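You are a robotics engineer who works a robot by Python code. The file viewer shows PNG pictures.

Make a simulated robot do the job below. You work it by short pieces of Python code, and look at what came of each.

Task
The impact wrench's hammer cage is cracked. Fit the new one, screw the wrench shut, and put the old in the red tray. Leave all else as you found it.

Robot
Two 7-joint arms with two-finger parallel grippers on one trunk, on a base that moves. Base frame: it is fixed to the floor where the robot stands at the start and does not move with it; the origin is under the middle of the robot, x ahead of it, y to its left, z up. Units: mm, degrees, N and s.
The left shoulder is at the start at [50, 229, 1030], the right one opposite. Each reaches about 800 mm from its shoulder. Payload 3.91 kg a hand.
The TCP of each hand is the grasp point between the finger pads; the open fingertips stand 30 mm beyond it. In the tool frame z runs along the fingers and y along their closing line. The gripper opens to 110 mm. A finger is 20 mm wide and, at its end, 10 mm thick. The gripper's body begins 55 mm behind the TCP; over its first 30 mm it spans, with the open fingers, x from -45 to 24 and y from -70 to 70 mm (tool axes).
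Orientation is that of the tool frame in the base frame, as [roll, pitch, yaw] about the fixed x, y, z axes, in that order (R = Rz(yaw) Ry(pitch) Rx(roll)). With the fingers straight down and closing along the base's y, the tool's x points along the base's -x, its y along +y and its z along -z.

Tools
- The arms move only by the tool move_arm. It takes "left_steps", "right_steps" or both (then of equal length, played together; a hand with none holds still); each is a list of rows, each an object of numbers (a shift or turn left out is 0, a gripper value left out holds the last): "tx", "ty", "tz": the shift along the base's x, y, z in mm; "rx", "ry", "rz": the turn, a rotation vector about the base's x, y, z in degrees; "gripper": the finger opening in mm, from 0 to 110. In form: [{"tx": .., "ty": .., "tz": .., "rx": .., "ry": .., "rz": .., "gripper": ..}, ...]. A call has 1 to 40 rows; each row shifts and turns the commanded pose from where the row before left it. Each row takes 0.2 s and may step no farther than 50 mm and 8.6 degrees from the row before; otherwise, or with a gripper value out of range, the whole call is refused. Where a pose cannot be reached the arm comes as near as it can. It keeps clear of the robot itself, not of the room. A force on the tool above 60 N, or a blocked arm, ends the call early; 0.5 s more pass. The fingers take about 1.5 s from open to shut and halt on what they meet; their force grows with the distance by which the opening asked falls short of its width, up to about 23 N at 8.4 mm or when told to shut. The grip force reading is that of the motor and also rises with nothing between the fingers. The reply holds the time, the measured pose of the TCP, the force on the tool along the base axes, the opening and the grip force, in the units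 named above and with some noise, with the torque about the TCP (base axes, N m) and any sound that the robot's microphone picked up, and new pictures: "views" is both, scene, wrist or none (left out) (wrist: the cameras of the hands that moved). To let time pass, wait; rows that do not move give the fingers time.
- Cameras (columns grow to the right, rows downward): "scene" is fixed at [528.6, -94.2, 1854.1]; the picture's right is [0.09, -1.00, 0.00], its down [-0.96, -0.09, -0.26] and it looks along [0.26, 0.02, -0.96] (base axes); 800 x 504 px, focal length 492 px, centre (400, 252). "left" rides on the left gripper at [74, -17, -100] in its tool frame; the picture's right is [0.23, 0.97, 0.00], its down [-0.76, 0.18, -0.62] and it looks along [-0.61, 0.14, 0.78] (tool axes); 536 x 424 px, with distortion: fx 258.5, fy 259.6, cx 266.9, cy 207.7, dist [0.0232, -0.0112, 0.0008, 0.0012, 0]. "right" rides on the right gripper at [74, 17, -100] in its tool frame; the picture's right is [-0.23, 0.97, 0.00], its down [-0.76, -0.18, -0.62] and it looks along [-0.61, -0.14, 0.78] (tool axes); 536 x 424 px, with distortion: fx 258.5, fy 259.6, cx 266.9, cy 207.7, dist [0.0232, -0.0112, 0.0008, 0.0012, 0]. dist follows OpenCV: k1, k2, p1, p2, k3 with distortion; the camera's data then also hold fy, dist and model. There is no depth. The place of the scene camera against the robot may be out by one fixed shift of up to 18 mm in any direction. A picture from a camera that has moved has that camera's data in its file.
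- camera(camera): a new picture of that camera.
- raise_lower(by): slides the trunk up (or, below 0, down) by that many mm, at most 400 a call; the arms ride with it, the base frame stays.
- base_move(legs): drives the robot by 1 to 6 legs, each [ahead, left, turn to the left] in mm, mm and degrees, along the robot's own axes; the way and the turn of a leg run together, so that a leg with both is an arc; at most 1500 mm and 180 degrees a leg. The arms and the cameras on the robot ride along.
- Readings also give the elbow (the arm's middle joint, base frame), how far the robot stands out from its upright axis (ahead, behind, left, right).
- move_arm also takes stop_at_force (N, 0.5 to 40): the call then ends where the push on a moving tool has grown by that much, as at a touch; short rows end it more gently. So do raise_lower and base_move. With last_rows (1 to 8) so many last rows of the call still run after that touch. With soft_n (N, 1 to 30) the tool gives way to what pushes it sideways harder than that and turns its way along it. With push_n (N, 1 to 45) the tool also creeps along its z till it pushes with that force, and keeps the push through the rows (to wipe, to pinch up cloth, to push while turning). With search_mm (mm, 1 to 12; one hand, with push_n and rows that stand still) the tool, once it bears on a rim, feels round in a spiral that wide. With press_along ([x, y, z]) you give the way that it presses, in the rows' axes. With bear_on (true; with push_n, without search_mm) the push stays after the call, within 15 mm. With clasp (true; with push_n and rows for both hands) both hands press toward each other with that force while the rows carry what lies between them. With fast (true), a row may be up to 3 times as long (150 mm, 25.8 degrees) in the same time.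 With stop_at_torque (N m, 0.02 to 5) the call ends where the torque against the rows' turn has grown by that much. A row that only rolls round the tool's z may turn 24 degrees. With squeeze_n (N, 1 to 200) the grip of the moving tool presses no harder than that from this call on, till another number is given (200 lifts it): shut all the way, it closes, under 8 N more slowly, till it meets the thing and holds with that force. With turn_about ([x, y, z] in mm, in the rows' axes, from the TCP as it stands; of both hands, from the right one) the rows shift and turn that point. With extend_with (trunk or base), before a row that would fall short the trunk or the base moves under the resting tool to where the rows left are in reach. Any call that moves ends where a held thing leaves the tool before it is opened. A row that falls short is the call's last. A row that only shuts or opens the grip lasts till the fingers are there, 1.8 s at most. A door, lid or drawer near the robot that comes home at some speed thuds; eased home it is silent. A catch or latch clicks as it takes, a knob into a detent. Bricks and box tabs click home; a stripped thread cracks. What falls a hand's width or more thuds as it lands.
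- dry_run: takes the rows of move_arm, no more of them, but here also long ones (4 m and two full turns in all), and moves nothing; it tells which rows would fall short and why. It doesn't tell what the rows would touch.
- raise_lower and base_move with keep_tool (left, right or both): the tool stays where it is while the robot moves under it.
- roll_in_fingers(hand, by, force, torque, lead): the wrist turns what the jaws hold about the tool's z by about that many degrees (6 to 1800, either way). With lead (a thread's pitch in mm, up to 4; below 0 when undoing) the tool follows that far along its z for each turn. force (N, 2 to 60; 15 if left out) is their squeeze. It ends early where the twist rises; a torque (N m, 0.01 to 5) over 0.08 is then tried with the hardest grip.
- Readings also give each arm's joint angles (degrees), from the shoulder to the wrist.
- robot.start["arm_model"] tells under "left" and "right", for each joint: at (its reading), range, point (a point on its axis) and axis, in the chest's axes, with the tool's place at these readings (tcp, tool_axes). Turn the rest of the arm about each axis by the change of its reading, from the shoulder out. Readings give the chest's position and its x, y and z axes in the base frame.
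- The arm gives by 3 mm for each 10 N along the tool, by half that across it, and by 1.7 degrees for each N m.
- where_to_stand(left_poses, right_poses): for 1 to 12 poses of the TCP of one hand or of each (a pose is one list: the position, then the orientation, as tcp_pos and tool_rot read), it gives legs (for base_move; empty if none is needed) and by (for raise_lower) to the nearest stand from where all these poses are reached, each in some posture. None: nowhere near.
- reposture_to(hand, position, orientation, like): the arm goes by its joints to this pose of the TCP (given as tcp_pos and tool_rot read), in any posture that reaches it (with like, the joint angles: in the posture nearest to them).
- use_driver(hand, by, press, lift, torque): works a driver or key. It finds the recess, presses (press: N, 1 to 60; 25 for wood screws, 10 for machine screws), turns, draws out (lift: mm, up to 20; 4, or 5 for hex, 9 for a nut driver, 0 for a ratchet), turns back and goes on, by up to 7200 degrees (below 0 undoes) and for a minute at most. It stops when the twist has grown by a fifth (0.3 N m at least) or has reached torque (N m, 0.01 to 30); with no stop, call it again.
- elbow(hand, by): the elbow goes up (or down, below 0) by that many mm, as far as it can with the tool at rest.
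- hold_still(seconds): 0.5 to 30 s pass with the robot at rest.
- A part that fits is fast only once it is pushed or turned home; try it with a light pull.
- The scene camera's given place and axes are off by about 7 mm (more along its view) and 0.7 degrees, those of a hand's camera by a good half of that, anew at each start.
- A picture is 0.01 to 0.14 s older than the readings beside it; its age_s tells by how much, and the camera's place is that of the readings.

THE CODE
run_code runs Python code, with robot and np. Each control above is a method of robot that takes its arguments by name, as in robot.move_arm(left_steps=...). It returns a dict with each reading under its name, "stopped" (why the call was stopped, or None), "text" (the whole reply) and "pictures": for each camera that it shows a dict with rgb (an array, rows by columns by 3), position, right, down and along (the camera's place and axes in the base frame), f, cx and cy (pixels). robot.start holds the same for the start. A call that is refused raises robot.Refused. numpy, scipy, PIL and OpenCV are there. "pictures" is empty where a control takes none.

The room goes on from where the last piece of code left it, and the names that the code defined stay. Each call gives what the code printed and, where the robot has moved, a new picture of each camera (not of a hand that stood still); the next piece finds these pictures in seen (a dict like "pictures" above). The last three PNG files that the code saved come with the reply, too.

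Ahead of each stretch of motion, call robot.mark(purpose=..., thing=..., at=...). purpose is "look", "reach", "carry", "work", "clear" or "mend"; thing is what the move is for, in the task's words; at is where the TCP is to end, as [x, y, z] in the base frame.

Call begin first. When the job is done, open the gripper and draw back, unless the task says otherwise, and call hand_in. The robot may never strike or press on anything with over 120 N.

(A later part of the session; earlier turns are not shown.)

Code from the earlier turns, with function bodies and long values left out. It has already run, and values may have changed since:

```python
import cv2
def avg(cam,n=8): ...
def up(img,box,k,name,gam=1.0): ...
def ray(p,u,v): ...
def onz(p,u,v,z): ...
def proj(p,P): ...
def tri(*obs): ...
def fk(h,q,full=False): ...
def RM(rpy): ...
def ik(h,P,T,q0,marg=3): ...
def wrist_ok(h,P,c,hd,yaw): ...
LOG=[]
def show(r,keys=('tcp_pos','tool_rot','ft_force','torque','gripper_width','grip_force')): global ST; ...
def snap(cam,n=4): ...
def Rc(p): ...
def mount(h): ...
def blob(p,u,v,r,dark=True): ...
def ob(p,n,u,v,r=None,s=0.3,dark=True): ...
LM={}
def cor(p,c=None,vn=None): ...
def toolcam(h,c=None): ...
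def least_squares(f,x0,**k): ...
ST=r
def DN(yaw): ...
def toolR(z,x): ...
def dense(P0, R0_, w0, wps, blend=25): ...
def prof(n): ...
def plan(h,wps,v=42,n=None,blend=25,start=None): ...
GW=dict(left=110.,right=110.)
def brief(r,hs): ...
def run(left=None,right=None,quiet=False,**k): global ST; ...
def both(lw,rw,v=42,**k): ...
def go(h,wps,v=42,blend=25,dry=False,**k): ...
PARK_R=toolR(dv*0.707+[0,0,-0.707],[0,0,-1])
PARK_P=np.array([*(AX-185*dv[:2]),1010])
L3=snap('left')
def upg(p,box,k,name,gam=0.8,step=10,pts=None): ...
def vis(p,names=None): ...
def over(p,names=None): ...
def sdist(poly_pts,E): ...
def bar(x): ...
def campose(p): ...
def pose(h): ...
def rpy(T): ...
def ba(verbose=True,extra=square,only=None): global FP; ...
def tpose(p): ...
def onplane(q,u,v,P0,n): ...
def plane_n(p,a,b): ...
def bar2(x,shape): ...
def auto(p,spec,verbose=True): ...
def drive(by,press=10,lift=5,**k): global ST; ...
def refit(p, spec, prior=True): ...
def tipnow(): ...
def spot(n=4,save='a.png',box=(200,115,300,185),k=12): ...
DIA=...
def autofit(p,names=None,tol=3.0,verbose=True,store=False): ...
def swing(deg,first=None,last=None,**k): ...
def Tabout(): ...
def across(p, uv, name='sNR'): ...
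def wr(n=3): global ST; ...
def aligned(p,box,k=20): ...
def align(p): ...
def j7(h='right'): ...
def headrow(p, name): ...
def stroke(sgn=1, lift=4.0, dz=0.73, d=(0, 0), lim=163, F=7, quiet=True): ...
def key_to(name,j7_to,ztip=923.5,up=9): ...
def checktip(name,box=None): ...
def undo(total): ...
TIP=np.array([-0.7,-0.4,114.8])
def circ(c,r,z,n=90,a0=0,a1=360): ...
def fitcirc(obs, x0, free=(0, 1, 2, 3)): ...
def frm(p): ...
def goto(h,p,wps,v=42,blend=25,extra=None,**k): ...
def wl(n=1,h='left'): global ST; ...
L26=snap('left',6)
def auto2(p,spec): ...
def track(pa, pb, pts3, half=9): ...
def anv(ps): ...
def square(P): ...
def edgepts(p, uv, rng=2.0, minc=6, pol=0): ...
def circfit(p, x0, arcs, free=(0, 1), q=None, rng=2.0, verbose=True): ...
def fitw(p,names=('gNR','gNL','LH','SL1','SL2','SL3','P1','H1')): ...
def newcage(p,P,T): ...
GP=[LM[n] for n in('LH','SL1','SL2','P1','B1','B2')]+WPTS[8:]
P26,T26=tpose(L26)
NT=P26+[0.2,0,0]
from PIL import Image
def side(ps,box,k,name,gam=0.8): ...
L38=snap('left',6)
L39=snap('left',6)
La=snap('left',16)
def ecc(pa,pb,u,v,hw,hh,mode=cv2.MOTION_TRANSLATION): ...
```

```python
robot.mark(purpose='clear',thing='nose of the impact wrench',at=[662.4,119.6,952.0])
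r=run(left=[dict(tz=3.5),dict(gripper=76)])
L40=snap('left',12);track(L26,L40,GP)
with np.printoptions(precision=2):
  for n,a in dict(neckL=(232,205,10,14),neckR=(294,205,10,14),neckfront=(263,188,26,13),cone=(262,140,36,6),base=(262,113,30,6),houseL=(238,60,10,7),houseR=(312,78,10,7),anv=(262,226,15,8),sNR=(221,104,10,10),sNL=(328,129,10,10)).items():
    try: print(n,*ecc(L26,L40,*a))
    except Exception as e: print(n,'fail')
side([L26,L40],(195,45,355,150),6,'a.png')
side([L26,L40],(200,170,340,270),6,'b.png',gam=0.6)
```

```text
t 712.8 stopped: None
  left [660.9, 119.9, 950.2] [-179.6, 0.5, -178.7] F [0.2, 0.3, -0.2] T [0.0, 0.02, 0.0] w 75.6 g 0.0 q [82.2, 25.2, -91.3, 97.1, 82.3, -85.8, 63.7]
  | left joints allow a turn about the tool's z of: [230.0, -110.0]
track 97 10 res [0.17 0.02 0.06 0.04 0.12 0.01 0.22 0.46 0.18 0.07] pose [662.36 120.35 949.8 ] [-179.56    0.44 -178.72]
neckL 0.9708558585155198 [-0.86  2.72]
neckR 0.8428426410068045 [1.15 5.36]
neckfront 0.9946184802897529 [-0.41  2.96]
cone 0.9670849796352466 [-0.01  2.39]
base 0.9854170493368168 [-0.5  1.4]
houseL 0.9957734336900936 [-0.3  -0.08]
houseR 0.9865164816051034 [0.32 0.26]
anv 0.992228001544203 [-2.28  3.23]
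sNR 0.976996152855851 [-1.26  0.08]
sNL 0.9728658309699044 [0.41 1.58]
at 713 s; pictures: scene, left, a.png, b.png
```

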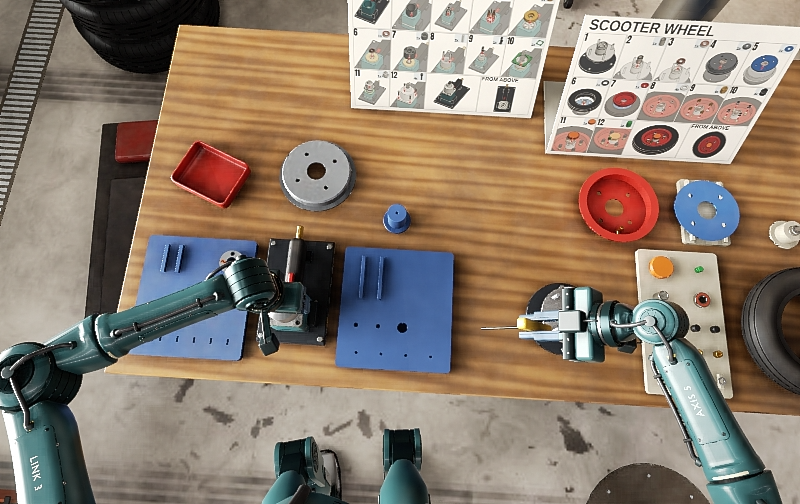

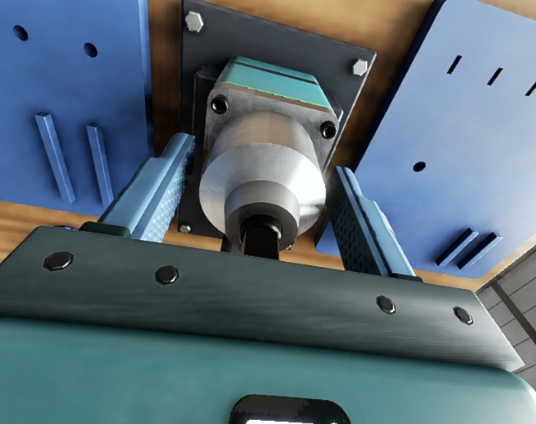

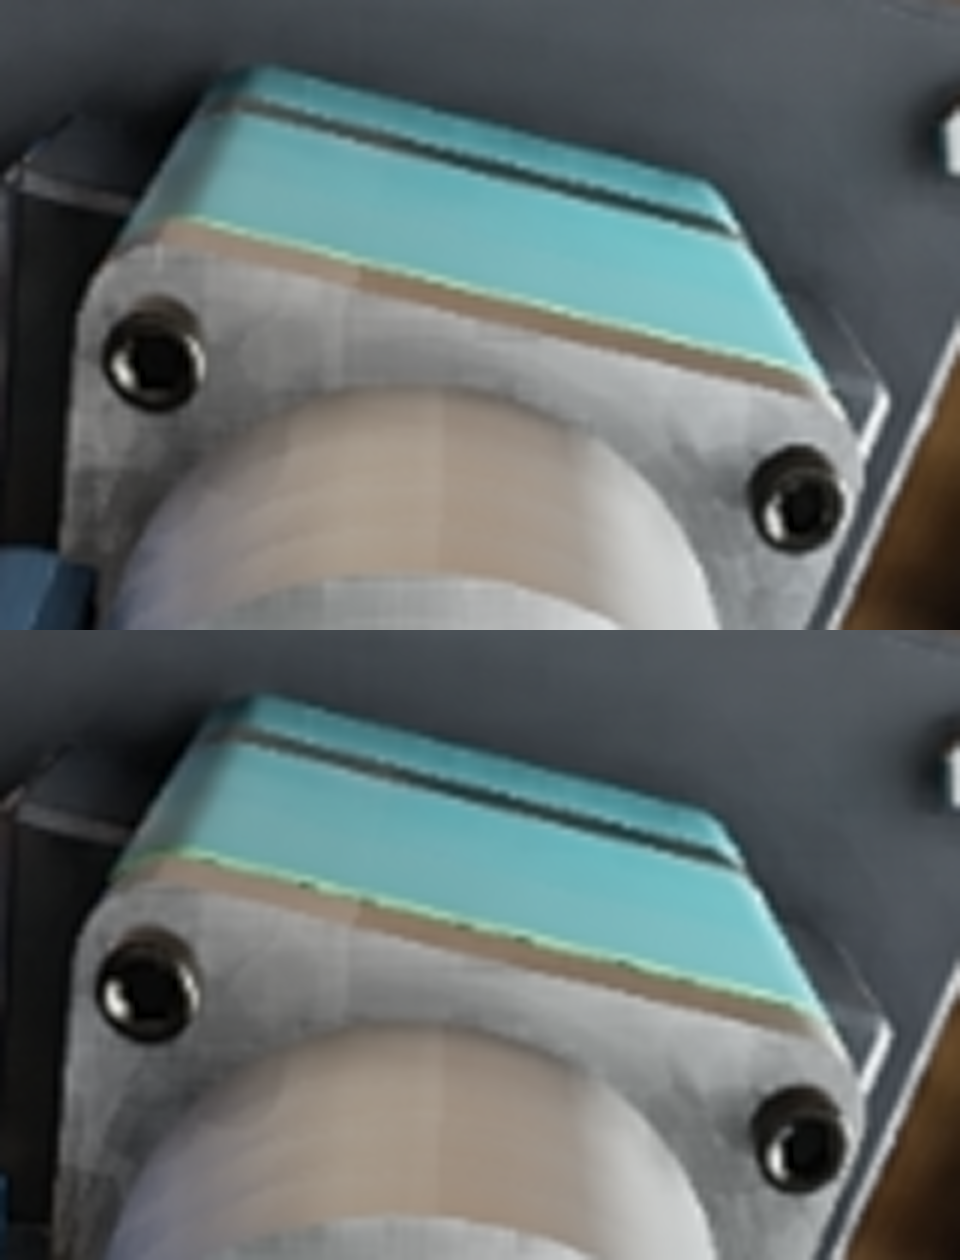

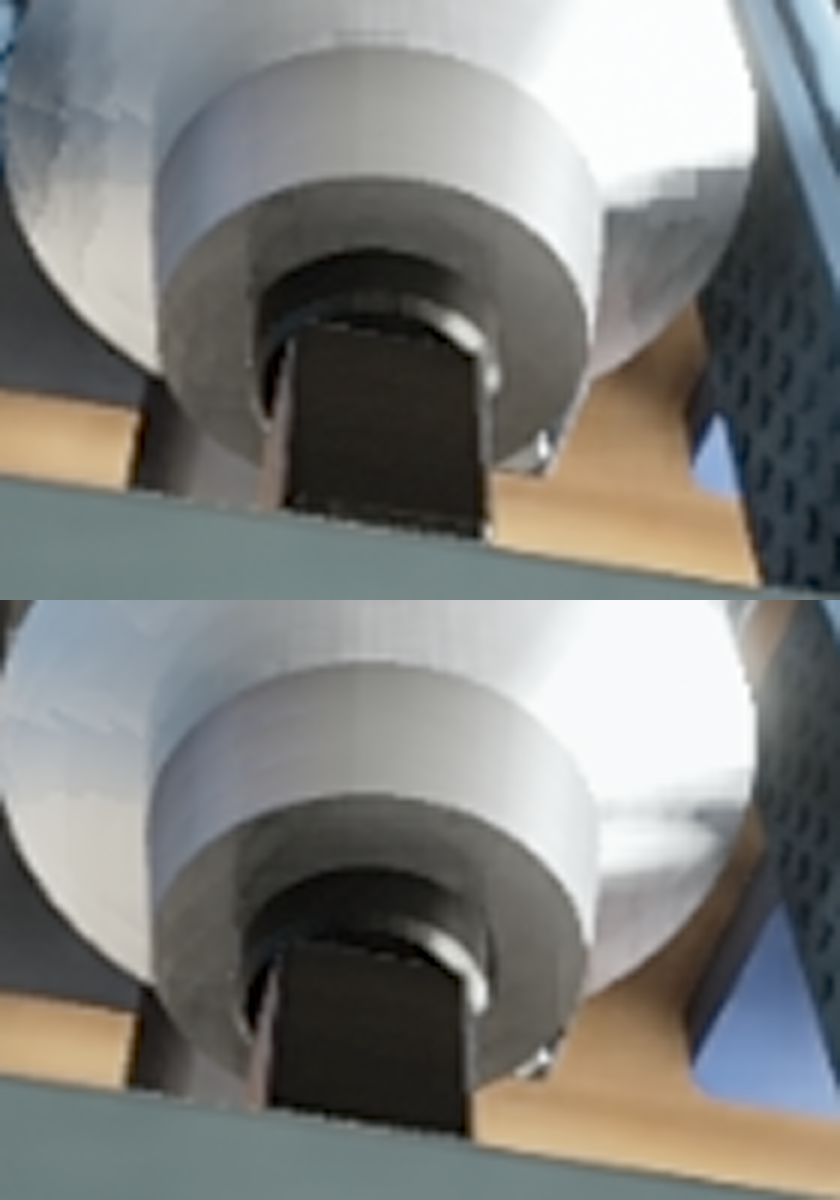

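```python
def nosefit(pa,pb):
    qa,qb=cor(pa),cor(pb);rows=[];rhs=[]
    A=dict(neckfront=((263,200,24,6),974,'uv'),neckbase=((263,180,24,6),962,'uv'),cone=((262,140,36,6),950,'uv'),base=((262,113,30,6),913,'v'),flange=((262,96,30,4),913,'v'),coneL=((203,185,5,14),950,'u'),anv=((262,226,15,8),978,''),house=((238,60,10,7),845,''))
    for n,(a,z,use) in A.items():
        P=np.array(onz(qa,a[0],a[1],z));cc,d=ecc(pa,pb,*a);pred=proj(qb,P)-proj(qa,P);J=np.array([proj(qb,P+e)-proj(qb,P) for e in np.eye(3)]).T
        with np.printoptions(precision=2): print(n,P,round(cc,3),'res',d-pred,'J',J[0],J[1])
        for i,c in enumerate('uv'):
            if c in use: rows.append(J[i]);rhs.append((d-pred)[i])
    with np.printoptions(precision=2): print('shift',np.linalg.lstsq(np.array(rows),np.array(rhs),rcond=None)[0])
nosefit(L26,L40);nosefit(L26,La)
print([ (i,LOG[i]['cam'],LOG[i].get('tcp'),LOG[i].get('w')) for i in range(len(LOG)) if LOG[i]['cam']=='left'][:45])
```

```text
neckfront [646.43 116.12 974.  ] 0.998 res [1.44 1.4 ] J [-0.64  2.68 -0.07] [2.11 0.55 1.71]
neckbase [645.63 115.75 962.  ] 0.992 res [1.51 1.45] J [-0.59  2.45 -0.06] [2.05 0.53 1.41]
cone [634.6  112.47 950.  ] 0.967 res [1.6  1.64] J [-0.57  2.41 -0.07] [2.25 0.58 1.08]
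base [636.65 112.3  913.  ] 0.985 res [0.46 1.08] J [-0.45  1.87 -0.05] [1.88 0.48 0.68]
flange [628.45 110.33 913.  ] 0.929 res [1.47 1.04] J [-0.47  1.95 -0.05] [2.05 0.53 0.61]
Traceback (most recent call last):
  File "code109", line 10, in <module>
    nosefit(L26,L40);nosefit(L26,La)
    ~~~~~~~^^^^^^^^^
  File "code109", line 5, in nosefit
    P=np.array(onz(qa,a[0],a[1],z));cc,d=ecc(pa,pb,*a);pred=proj(qb,P)-proj(qa,P);J=np.array([proj(qb,P+e)-proj(qb,P) for e in np.eye(3)]).T
                                         ~~~^^^^^^^^^^
  File "code107", line 6, in ecc
    cc,w=cv2.findTransformECC(a[v-hh:v+hh+1,u-hw:u+hw+1].copy(),b,w,mode,(3,100,1e-5),None,1)
         ~~~~~~~~~~~~~~~~~~~~^^^^^^^^^^^^^^^^^^^^^^^^^^^^^^^^^^^^^^^^^^^^^^^^^^^^^^^^^^^^^^^^
cv2.error: OpenCV(4.12.0) /io/opencv/modules/video/src/ecc.cpp:589: error: (-7:Iterations do not converge) The algorithm stopped before its convergence. The correlation is going to be minimized. Images may be uncorrelated or non-overlapped in function 'findTransformECC'
at 713 s; pictures: none, as the robot has not moved
```

```python
print(rpy(PARK_R),TIP)
lw=[(np.array([660,120,978.]),T26,80),(np.array([620,127,1010.]),T26,95),(np.array(PARK_P,float),PARK_R,110)]
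rw=[(np.array([665,-215,1062.]),DN(-50),0),(np.array([655,-90,1068.]),DN(70),0),(np.array([642,10,1064.]),DN(180),0),(np.array([635,62,1050.]),DN(242),0)]
lr=plan('left',lw,42,start=frm(L40));rr=plan('right',rw,112)
print(len(lr),len(rr),GW)
lr2=lr+[dict()]*(len(rr)-len(lr))
print(robot.dry_run(left_steps=lr2,right_steps=rr)['text'])
print(max(np.linalg.norm([r['rx'],r['ry'],r['rz']]) for r in rr),max(np.linalg.norm([r['tx'],r['ty'],r['tz']]) for r in rr))
```

```text
[180.   44.9 116.8] [ -0.7  -0.4 114.8]
14 20 {'left': 76, 'right': 0}
every row is in reach
19.264455788088014 39.666186232222834
at 713 s; pictures: scene
```

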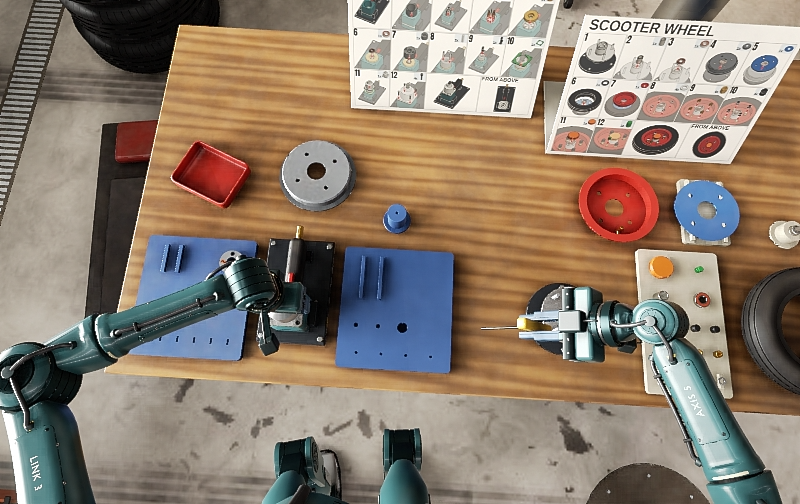

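```python
robot.mark(purpose='reach',thing='near right screw of the wrench, with the hex key',at=[635,62,1050])
r=run(left=lr2,right=rr,fast=True)
L41=snap('left',10);R41=snap('right',10)
print(j7())
La_,w_=align(L41);print(w_)
Lal=dict(rgb=La_)
side([L3,Lal],(200,105,310,175),9,'a.png',gam=0.7)
Image.fromarray(np.clip(R41['rgb'],0,255).astype(np.uint8)).resize((1072,848),Image.LANCZOS).save('b.png')
```

```text
t 717.3 stopped: None
  left [578.5, 283.2, 1012.2] [179.2, 45.0, 116.3] F [0.2, -0.1, 0.2] T [0.0, 0.0, -0.03] w 110.1 g 0.0 q [68.0, 82.4, -78.2, 120.5, 114.7, -48.1, -49.3]
  right [636.0, 60.1, 1050.3] [179.8, 0.2, -118.0] F [-0.3, -0.4, -0.5] T [0.0, 0.0, 0.01] w 17.1 g 22.8 q [89.0, 14.2, -82.4, 97.3, -89.9, 97.1, -149.0]
  | left joints allow a turn about the tool's z of: [120.0, -220.0]
  | right joints allow a turn about the tool's z of: [320.0, -20.0]
-149.0
[ 0.9 -3.3]
at 717 s; pictures: scene, right, left, a.png, b.png
```

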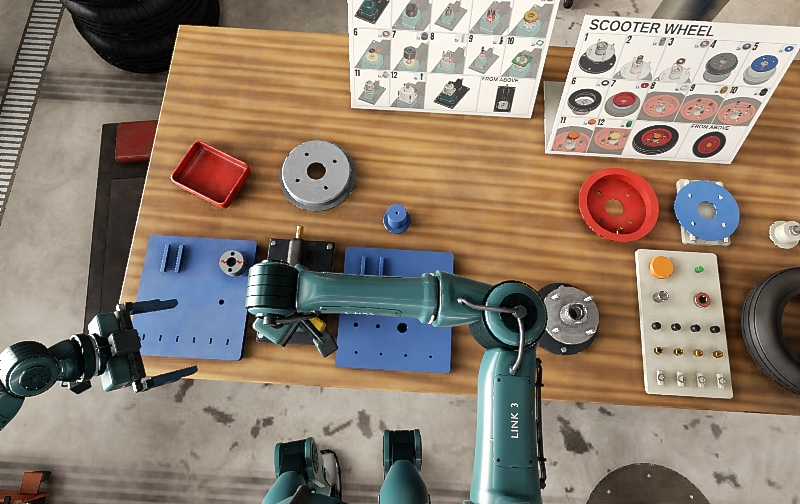

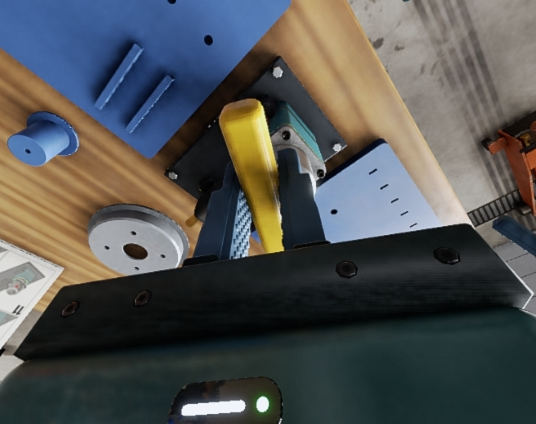

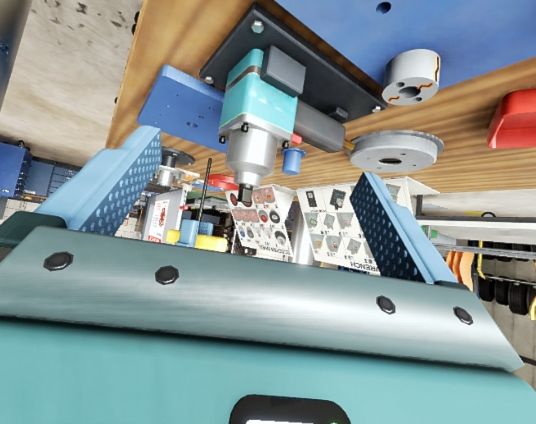

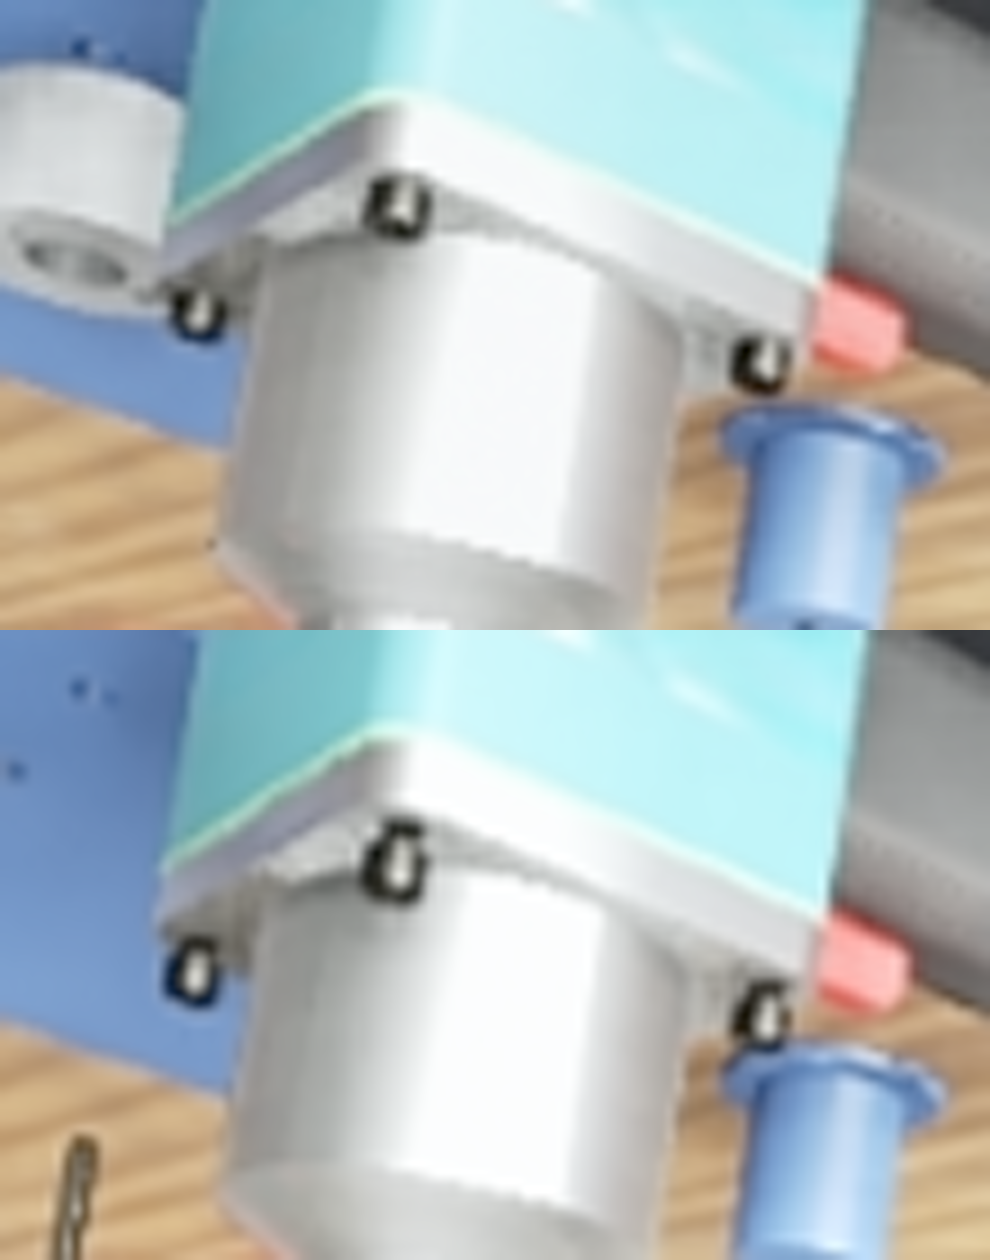

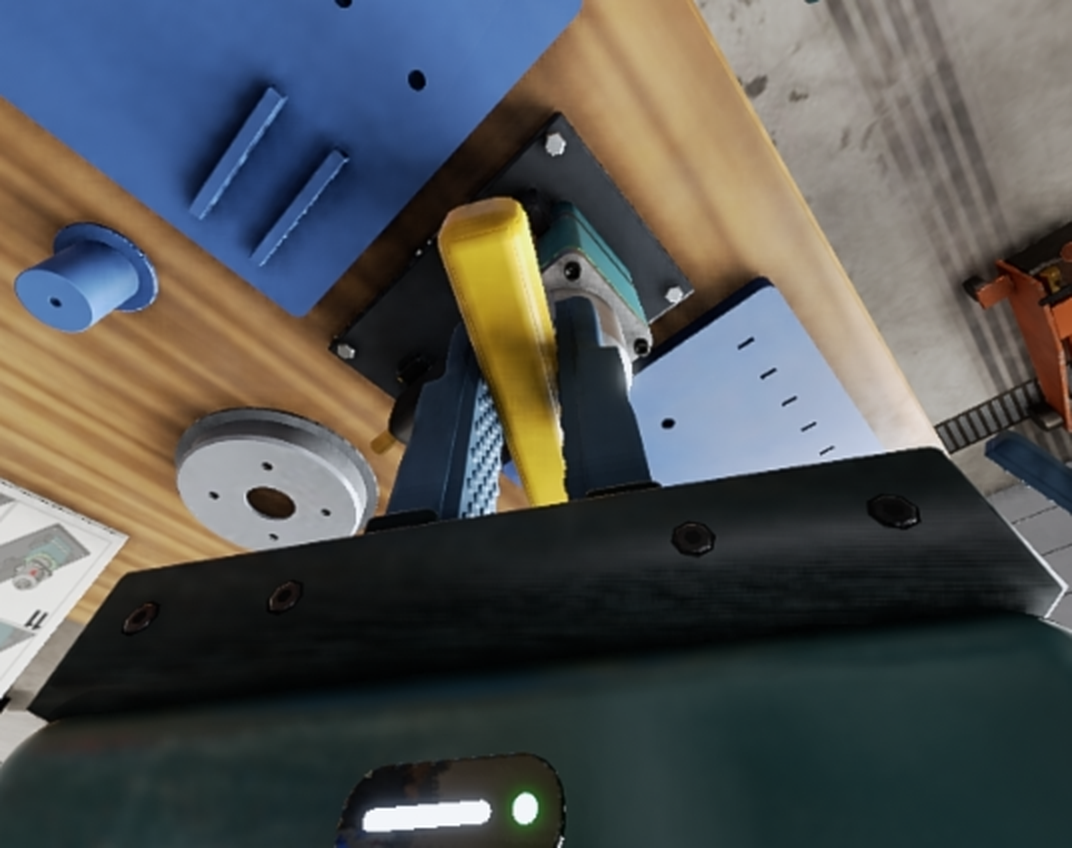

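```python
print(list(LM.keys()))
autofit(R41,[n for n in DIA if n[0]!='s']);P,T=tpose(R41);tip=P+T@TIP;print('tip',tip,rpy(T),P)
pts=[LM[n] for n in ('B1','B2','B4','LH','KH','P1') if n in LM]+[np.array([626,82,905.]),np.array([626,155,905.]),np.array([700,156,905.]),np.array([628,155,850.])]
track(L3,L41,pts)
q=cor(L41)
upg(L41,(195,110,300,200),10,'a.png',gam=0.7,step=5,pts=proj(q,[tip,tip+[0,0,30]]+[LM[n]+[0,0,3.5] for n in('sNR','sNL','sFL','sFR')]))
upg(R41,(260,110,340,190),12,'b.png',gam=0.7,step=5,pts=proj(cor(R41),[tip]+[LM[n]+[0,0,3.5] for n in('sNR','sNL','sFL','sFR')]))
print([LM[n] for n in('sNR','sNL','sFL','sFR')])
```

```text
['B1', 'B2', 'B4', 'BIG', 'CA', 'CB', 'H1', 'H2', 'H3', 'H4', 'KH', 'LH', 'P1', 'SL1', 'SL2', 'SL3', 'SL4', 'SL5', 'SL6', 'sFR', 'sNL', 'sNR', 'KE1', 'sFL', 'gFR', 'gNL', 'gNR', 'gFL']
autofit 99 ['P1', 'LH', 'KH', 'SL1', 'SL2', 'SL3', 'SL4'] [ 0.06 -0.28  0.42 -0.01 -0.05 -0.07] max res 0.18
tip [636.1  61.8 935.5] [ 179.8    0.2 -118.1] [ 635.6   60.8 1050.3]
track 98 7 res [0.08 0.08 0.04 0.11 0.29 0.2  0.12] pose [ 579.69  282.31 1011.26] [179.17  45.07 116.41]
[array([635.2,  91.1, 915.4]), array([634.1, 147.2, 915.4]), array([690.2, 148.3, 915.4]), array([691.2,  92.1, 915.4])]
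at 717 s; pictures: a.png, b.png
```

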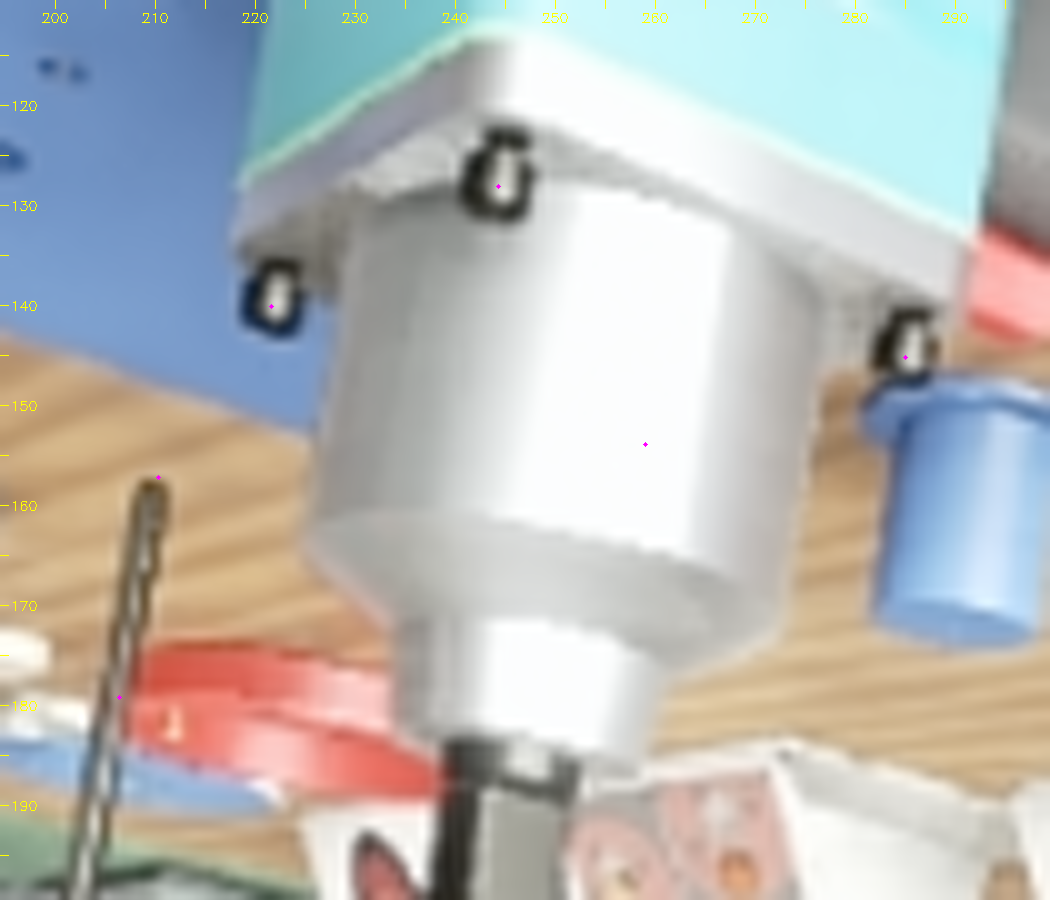

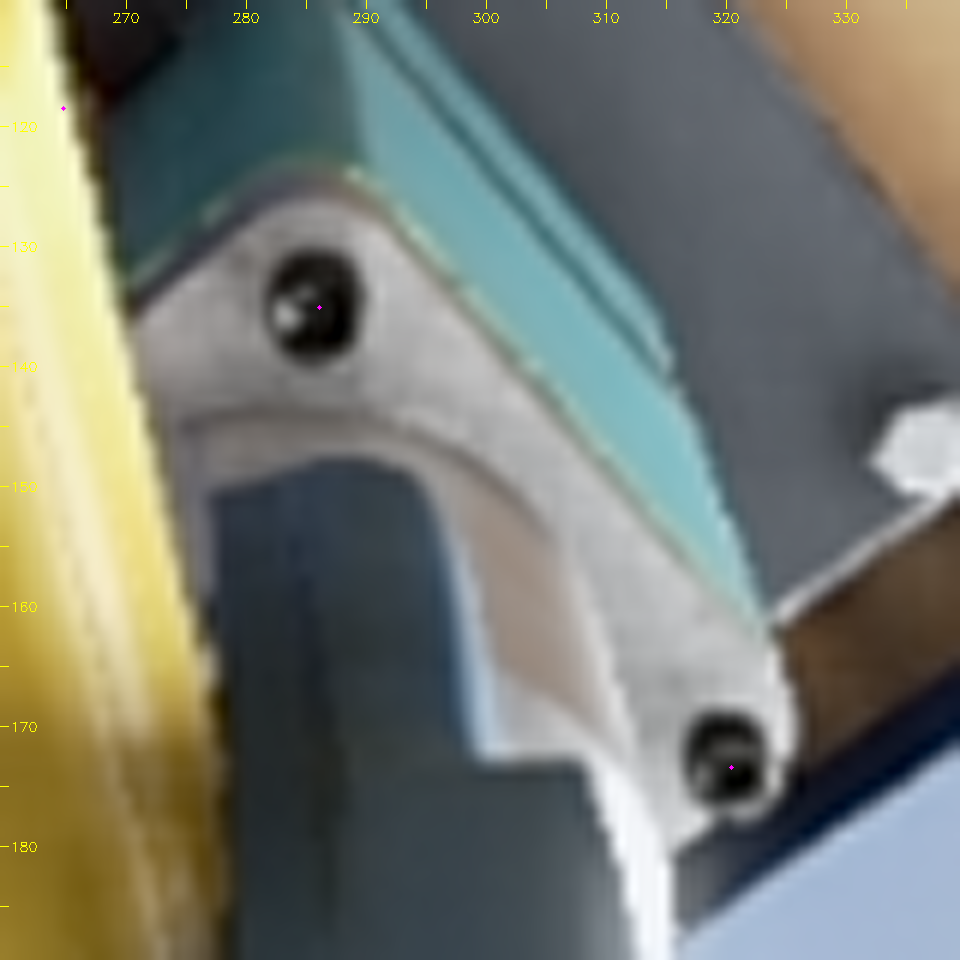

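```python
def checktip2(name,ztop=921.5):
    R=snap('right');autofit(R,[n for n in DIA if n[0]!='s']);P,T=tpose(R);tip=P+T@TIP
    with np.printoptions(precision=2): print('tip',tip,rpy(T),'screw',LM[name])
    L=snap('left',8);track(L41,L,SP);q=cor(L);u,v=proj(q,LM[name]).astype(int)
    s=np.r_[LM[name][:2],ztop]
    upg(L,(u-20,v-12,u+20,v+45),14,'a.png',gam=0.6,step=2,pts=proj(q,[tip,s,s+[0,0,30]]))
    return tip,R,L
SP=pts
tgt=np.r_[LM['sNR'][:2]+[0.3,0.2],926.0];d=tgt-tip
robot.mark(purpose='reach',thing='near right screw of the wrench, with the hex key',at=(P+d).tolist())
r=run(right=[dict(tx=d[0]*.3,ty=d[1]*.3,tz=-1.),dict(tx=d[0]*.45,ty=d[1]*.45,tz=-2.),dict(tx=d[0]*.25,ty=d[1]*.25,tz=-3.),dict(tz=d[2]+6)])
tip,R,L=checktip2('sNR')
```

```text
t 718.4 stopped: None
  right [634.6, 90.2, 1040.6] [179.8, 0.2, -118.1] F [0.3, 0.1, -0.7] T [-0.02, 0.01, -0.02] w 17.1 g 23.2 q [88.5, 8.9, -83.6, 92.0, -91.2, 96.0, -149.0]
  | right joints allow a turn about the tool's z of: [320.0, -20.0]
autofit 100 ['P1', 'LH', 'SL1', 'SL2', 'SL3', 'SL4', 'SL5'] [-0.12  0.09 -0.07 -0.02  0.02  0.05] max res 0.12
tip [635.72  90.43 925.94] [ 179.77    0.15 -118.3 ] screw [635.15  91.13 915.36]
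track 101 9 res [0.03 0.1  0.02 0.03 0.15 0.13 0.08 0.07 0.02] pose [ 579.76  282.35 1011.31] [179.21  45.05 116.43]
at 718 s; pictures: scene, right, a.png
```

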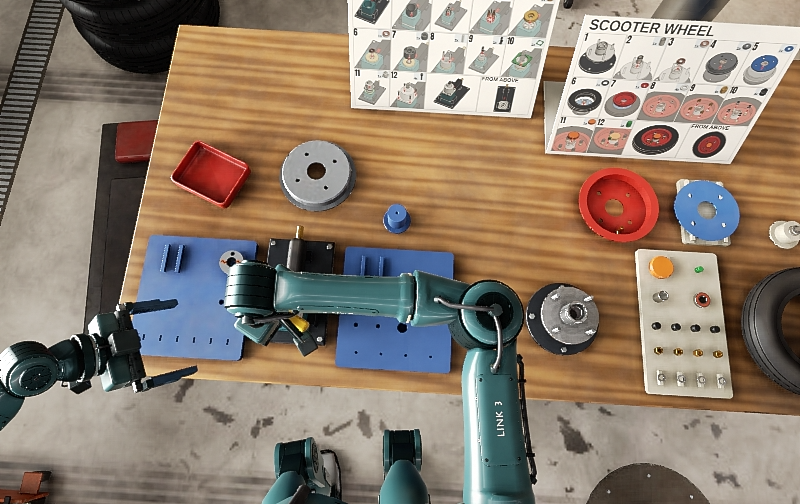

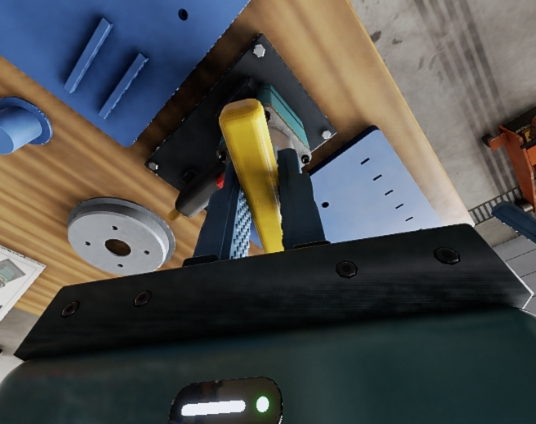

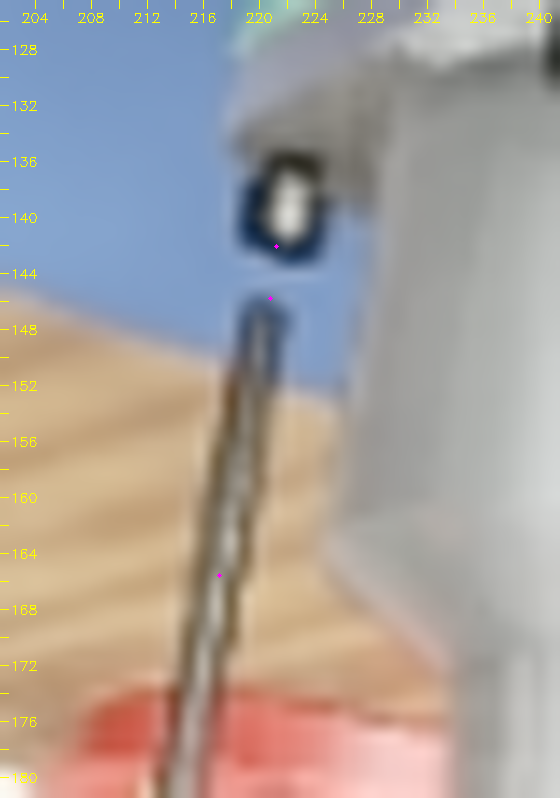

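```python
robot.mark(purpose='work',thing='near right screw of the wrench',at=[635.2,91.1,1030])
r=drive(2000)
print(r['text'])
L=snap('left',8);upg(L,(200,115,260,175),14,'a.png',gam=0.6,step=2)
```

```text
t 778.3 stopped: None
  right [636.3, 90.1, 1040.4] [179.8, 0.0, -44.0] F [-0.7, 0.8, -0.7] T [0.03, -0.02, 0.0] w 17.1 g 23.1 q [86.3, 8.2, -81.2, 91.4, -93.4, 98.4, 136.6]
  | turned: 421.0
clock: 778.3
left_tcp_pos: [578.5, 283.3, 1012.3]
left_tool_rot: [179.2, 45.0, 116.3]
left_ft_force: [-0.3, -0.7, 0.4]
left_torque: [-0.01, 0.0, 0.02]
left_gripper_width: 110.1
left_grip_force: 0.1
left_joint angles: [68.1, 82.4, -78.1, 120.5, 114.7, -48.1, -49.3]
left_elbow: [245.1, 523.9, 1186.3]
right_tcp_pos: [636.3, 90.1, 1040.4]
right_tool_rot: [179.8, 0.0, -44.0]
right_ft_force: [-0.7, 0.8, -0.7]
right_torque: [0.03, -0.02, 0.0]
right_gripper_width: 17.1
right_grip_force: 23.1
right_joint angles: [86.3, 8.2, -81.2, 91.4, -93.4, 98.4, 136.6]
right_elbow: [629.8, -207.1, 1188.0]
trunk travel left (down, up): [-424.0, 79.0]
robot x, y, heading: [229.9, -18.2, 9.5]
stands out: [476.0, 295.0, 597.0, 308.0]
chest position: [232.2, -18.4, 1204.4]
chest axes: [[0.9851, 0.1721, 0.0], [-0.1721, 0.9851, 0.0], [0.0, 0.0, 1.0]]
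turned: 421.0
at 778 s; pictures: scene, right, a.png
```

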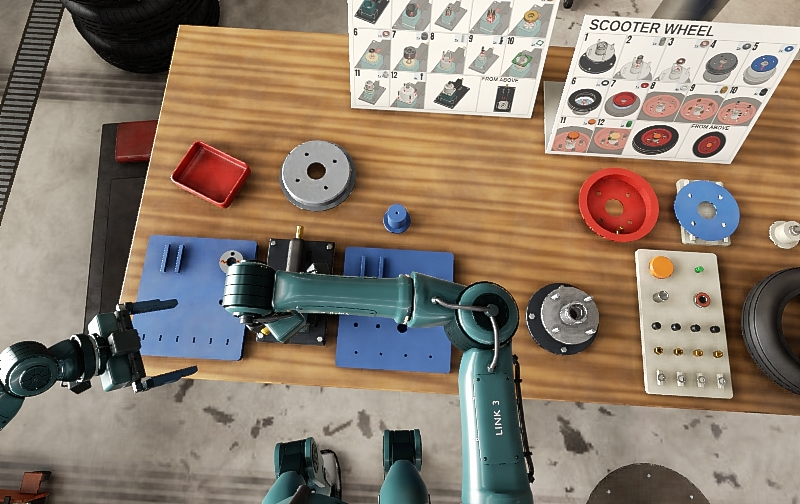

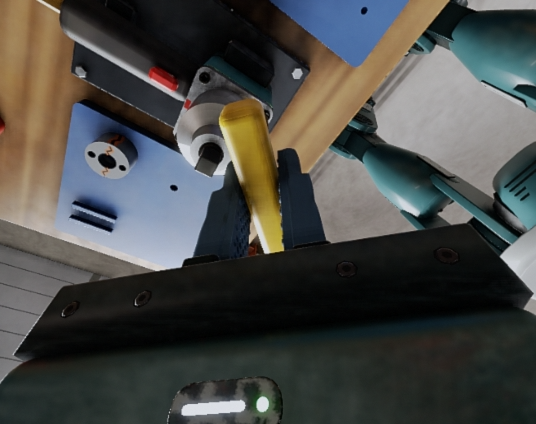

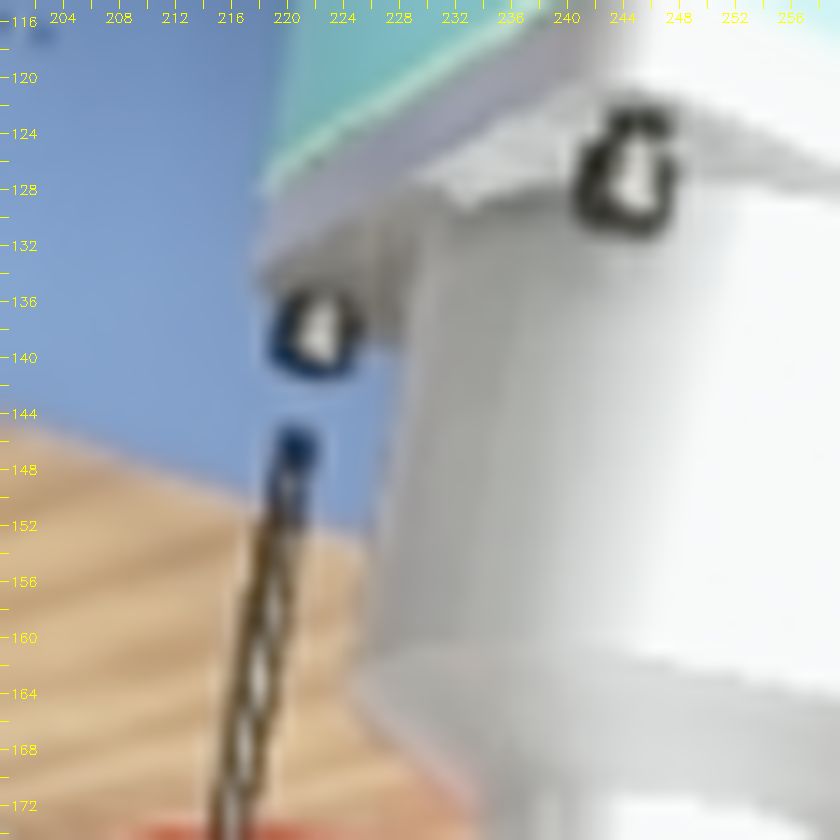

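```python
R42=snap('right',8);autofit(R42,[n for n in DIA if n[0]!='s'])
upg(R42,(175,50,255,130),12,'b.png',gam=0.7,step=5,pts=proj(cor(R42),[LM['sFR']+[0,0,dz] for dz in (2.6,6.1,10.6)]))
r=drive(2000)
L=snap('left',8);upg(L,(200,115,260,175),14,'a.png',gam=0.6,step=2)
```

```text
autofit 103 ['H1', 'LH'] [-0.14 -0.23  0.18 -0.05  0.04 -0.03] max res 0.11
t 819.8 stopped: the twist has grown
  right [634.7, 90.8, 1030.6] [179.7, -0.1, 139.0] F [-0.1, 0.6, -0.4] T [0.01, 0.01, 0.04] w 17.1 g 23.4 q [87.5, 8.8, -84.4, 92.2, -92.4, 94.9, -46.0]
  | turned: 783.0
  | stopped: the twist has grown
at 820 s; pictures: scene, right, b.png, a.png
```

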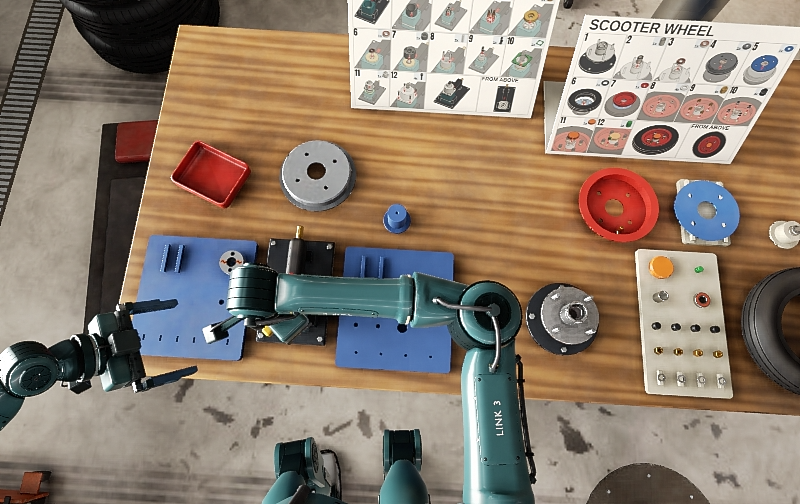

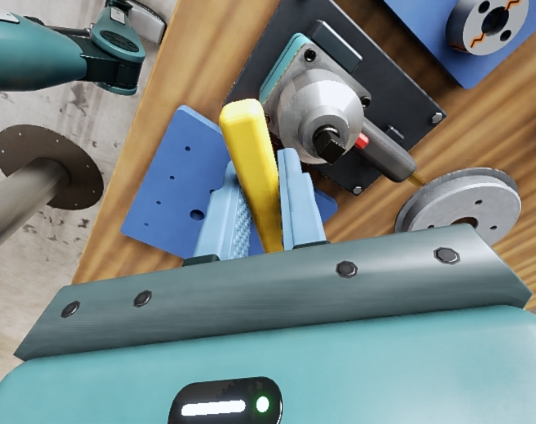

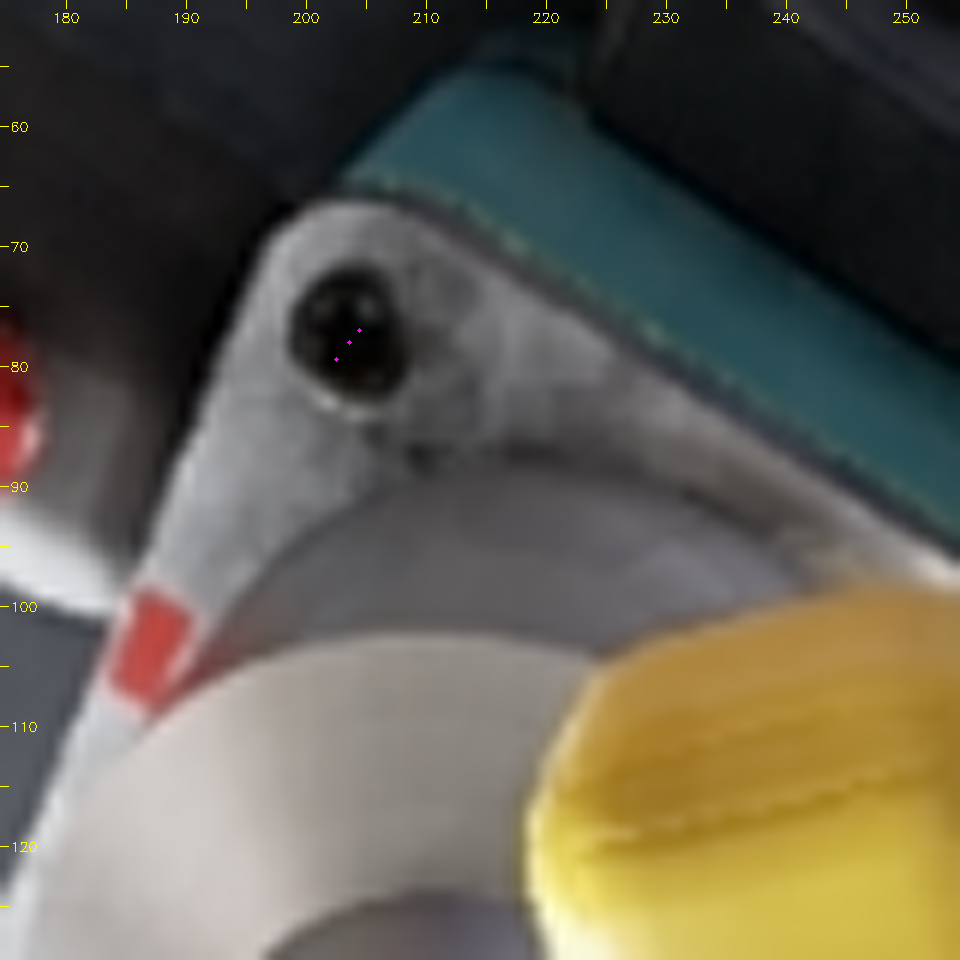

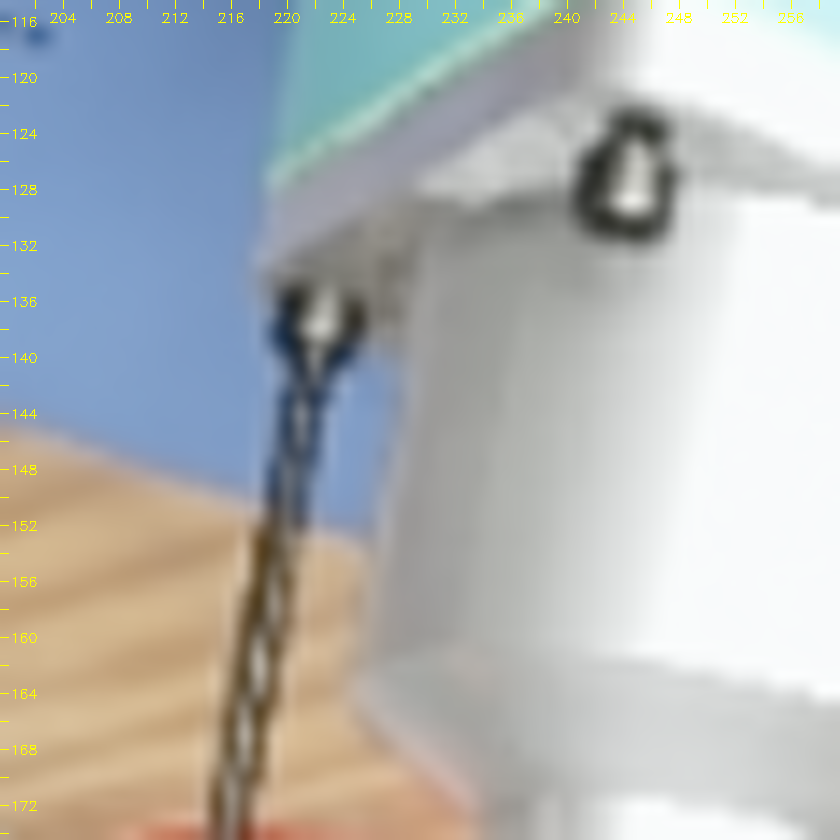

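```python
L=snap('left',16);track(L41,L,SP)
def headcrop(p,name,k=22,hw=11):
    q=cor(p);u,v=proj(q,LM[name]);Y,X=np.mgrid[-hw*k:hw*k,-hw*k:hw*k].astype(np.float32)/k
    a=cv2.remap(p['rgb'].astype(np.float32),(X+u).astype(np.float32),(Y+v).astype(np.float32),cv2.INTER_CUBIC)
    a=(np.clip(a/255,0,1)**0.7*255).astype(np.uint8).copy()
    for dz in(-2.5,2.5,6):
        uu,vv=proj(q,LM[name]+[0,0,dz]);cv2.circle(a,(int((uu-u+hw)*k),int((vv-v+hw)*k)),2,(255,0,255),-1)
    return a
def heads(ps,names,fn='a.png',k=16):
    Image.fromarray(np.vstack([np.hstack([headcrop(p,n,k) for p in ps]) for n in names])).save(fn)
heads([L3,L41,L],['sNR','sNL','sFL'])
print(r['text'][-300:])
```

```text
track 105 9 res [0.12 0.03 0.08 0.08 0.35 0.48 0.11 0.04 0.12] pose [ 579.79  282.6  1011.27] [179.26  45.06 116.46]
, 1190.8]
trunk travel left (down, up): [-424.0, 79.0]
robot x, y, heading: [229.9, -18.2, 9.5]
stands out: [474.0, 295.0, 597.0, 310.0]
chest position: [232.1, -18.5, 1204.2]
chest axes: [[0.9851, 0.172, 0.0001], [-0.172, 0.9851, 0.0], [0.0, -0.0001, 1.0]]
turned: 783.0
stopped: the twist has grown
at 820 s; pictures: a.png
```

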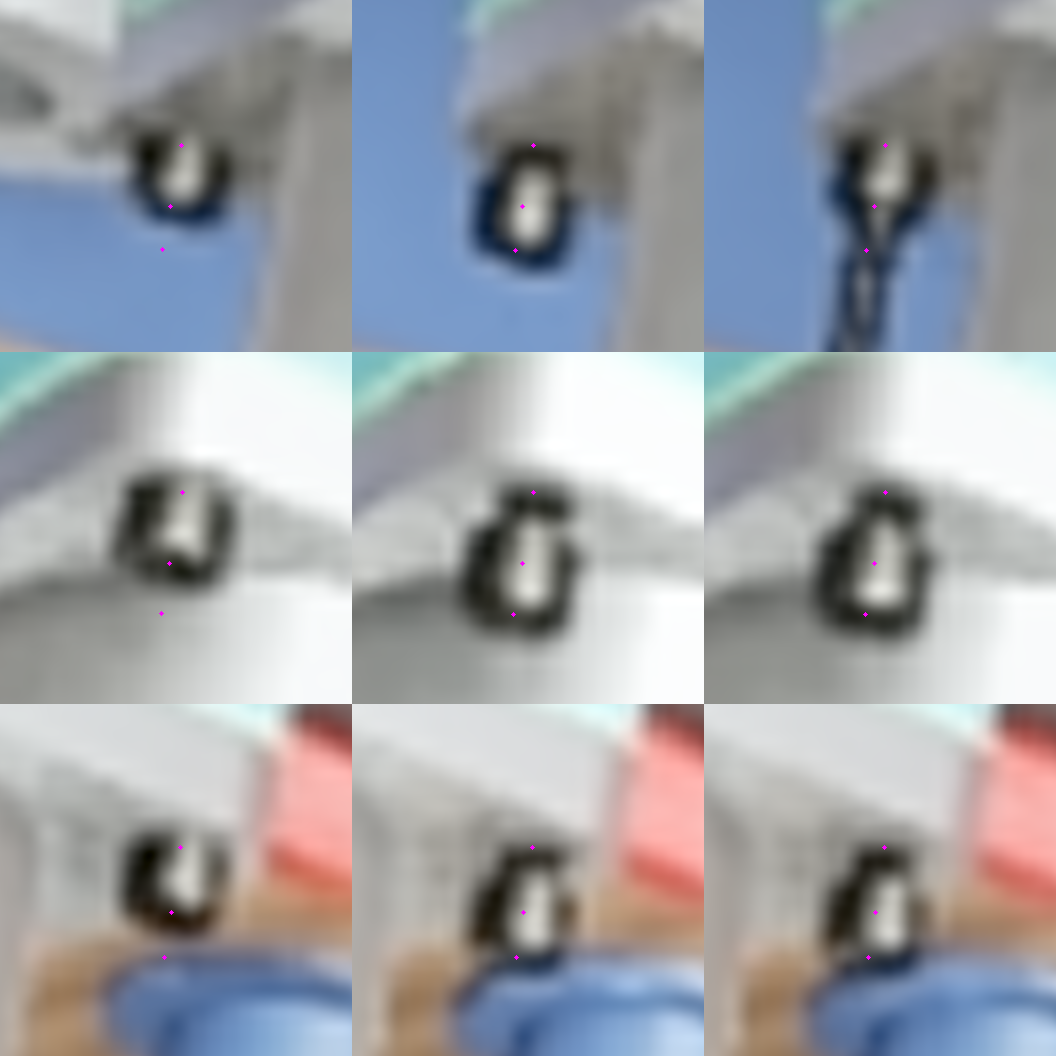

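```python
y0=ST['right_tool_rot'][2]
r=run(right=[dict(tz=-0.7,rz=-2.0)]+[dict(rz=-1.0)]*24,turn_about=Tabout(),stop_at_torque=0.42)
print('turned',y0-r['right_tool_rot'][2]);wr()
```

```text
t 825.5 stopped: stopped in row 19 (right hand): the torque grew by the amount asked; the commanded pose is now the measured one
  right [635.0, 91.2, 1030.5] [179.9, 0.0, 121.5] F [1.8, -0.8, 0.4] T [-0.05, 0.0, 0.17] w 17.2 g 22.7 q [87.3, 8.6, -84.3, 91.9, -92.6, 95.2, -28.6]
  | right joints allow a turn about the tool's z of: [200.0, -140.0]
  | stopped in row 19 (right hand): the torque grew by the amount asked; the commanded pose is now the measured one
turned 17.5
meanF [-0.02   0.287  0.15 ] T [0.02  0.057 0.143] sd [0.022 0.005 0.025] [634.9, 91.2, 1030.5]
at 827 s; pictures: scene, right
```

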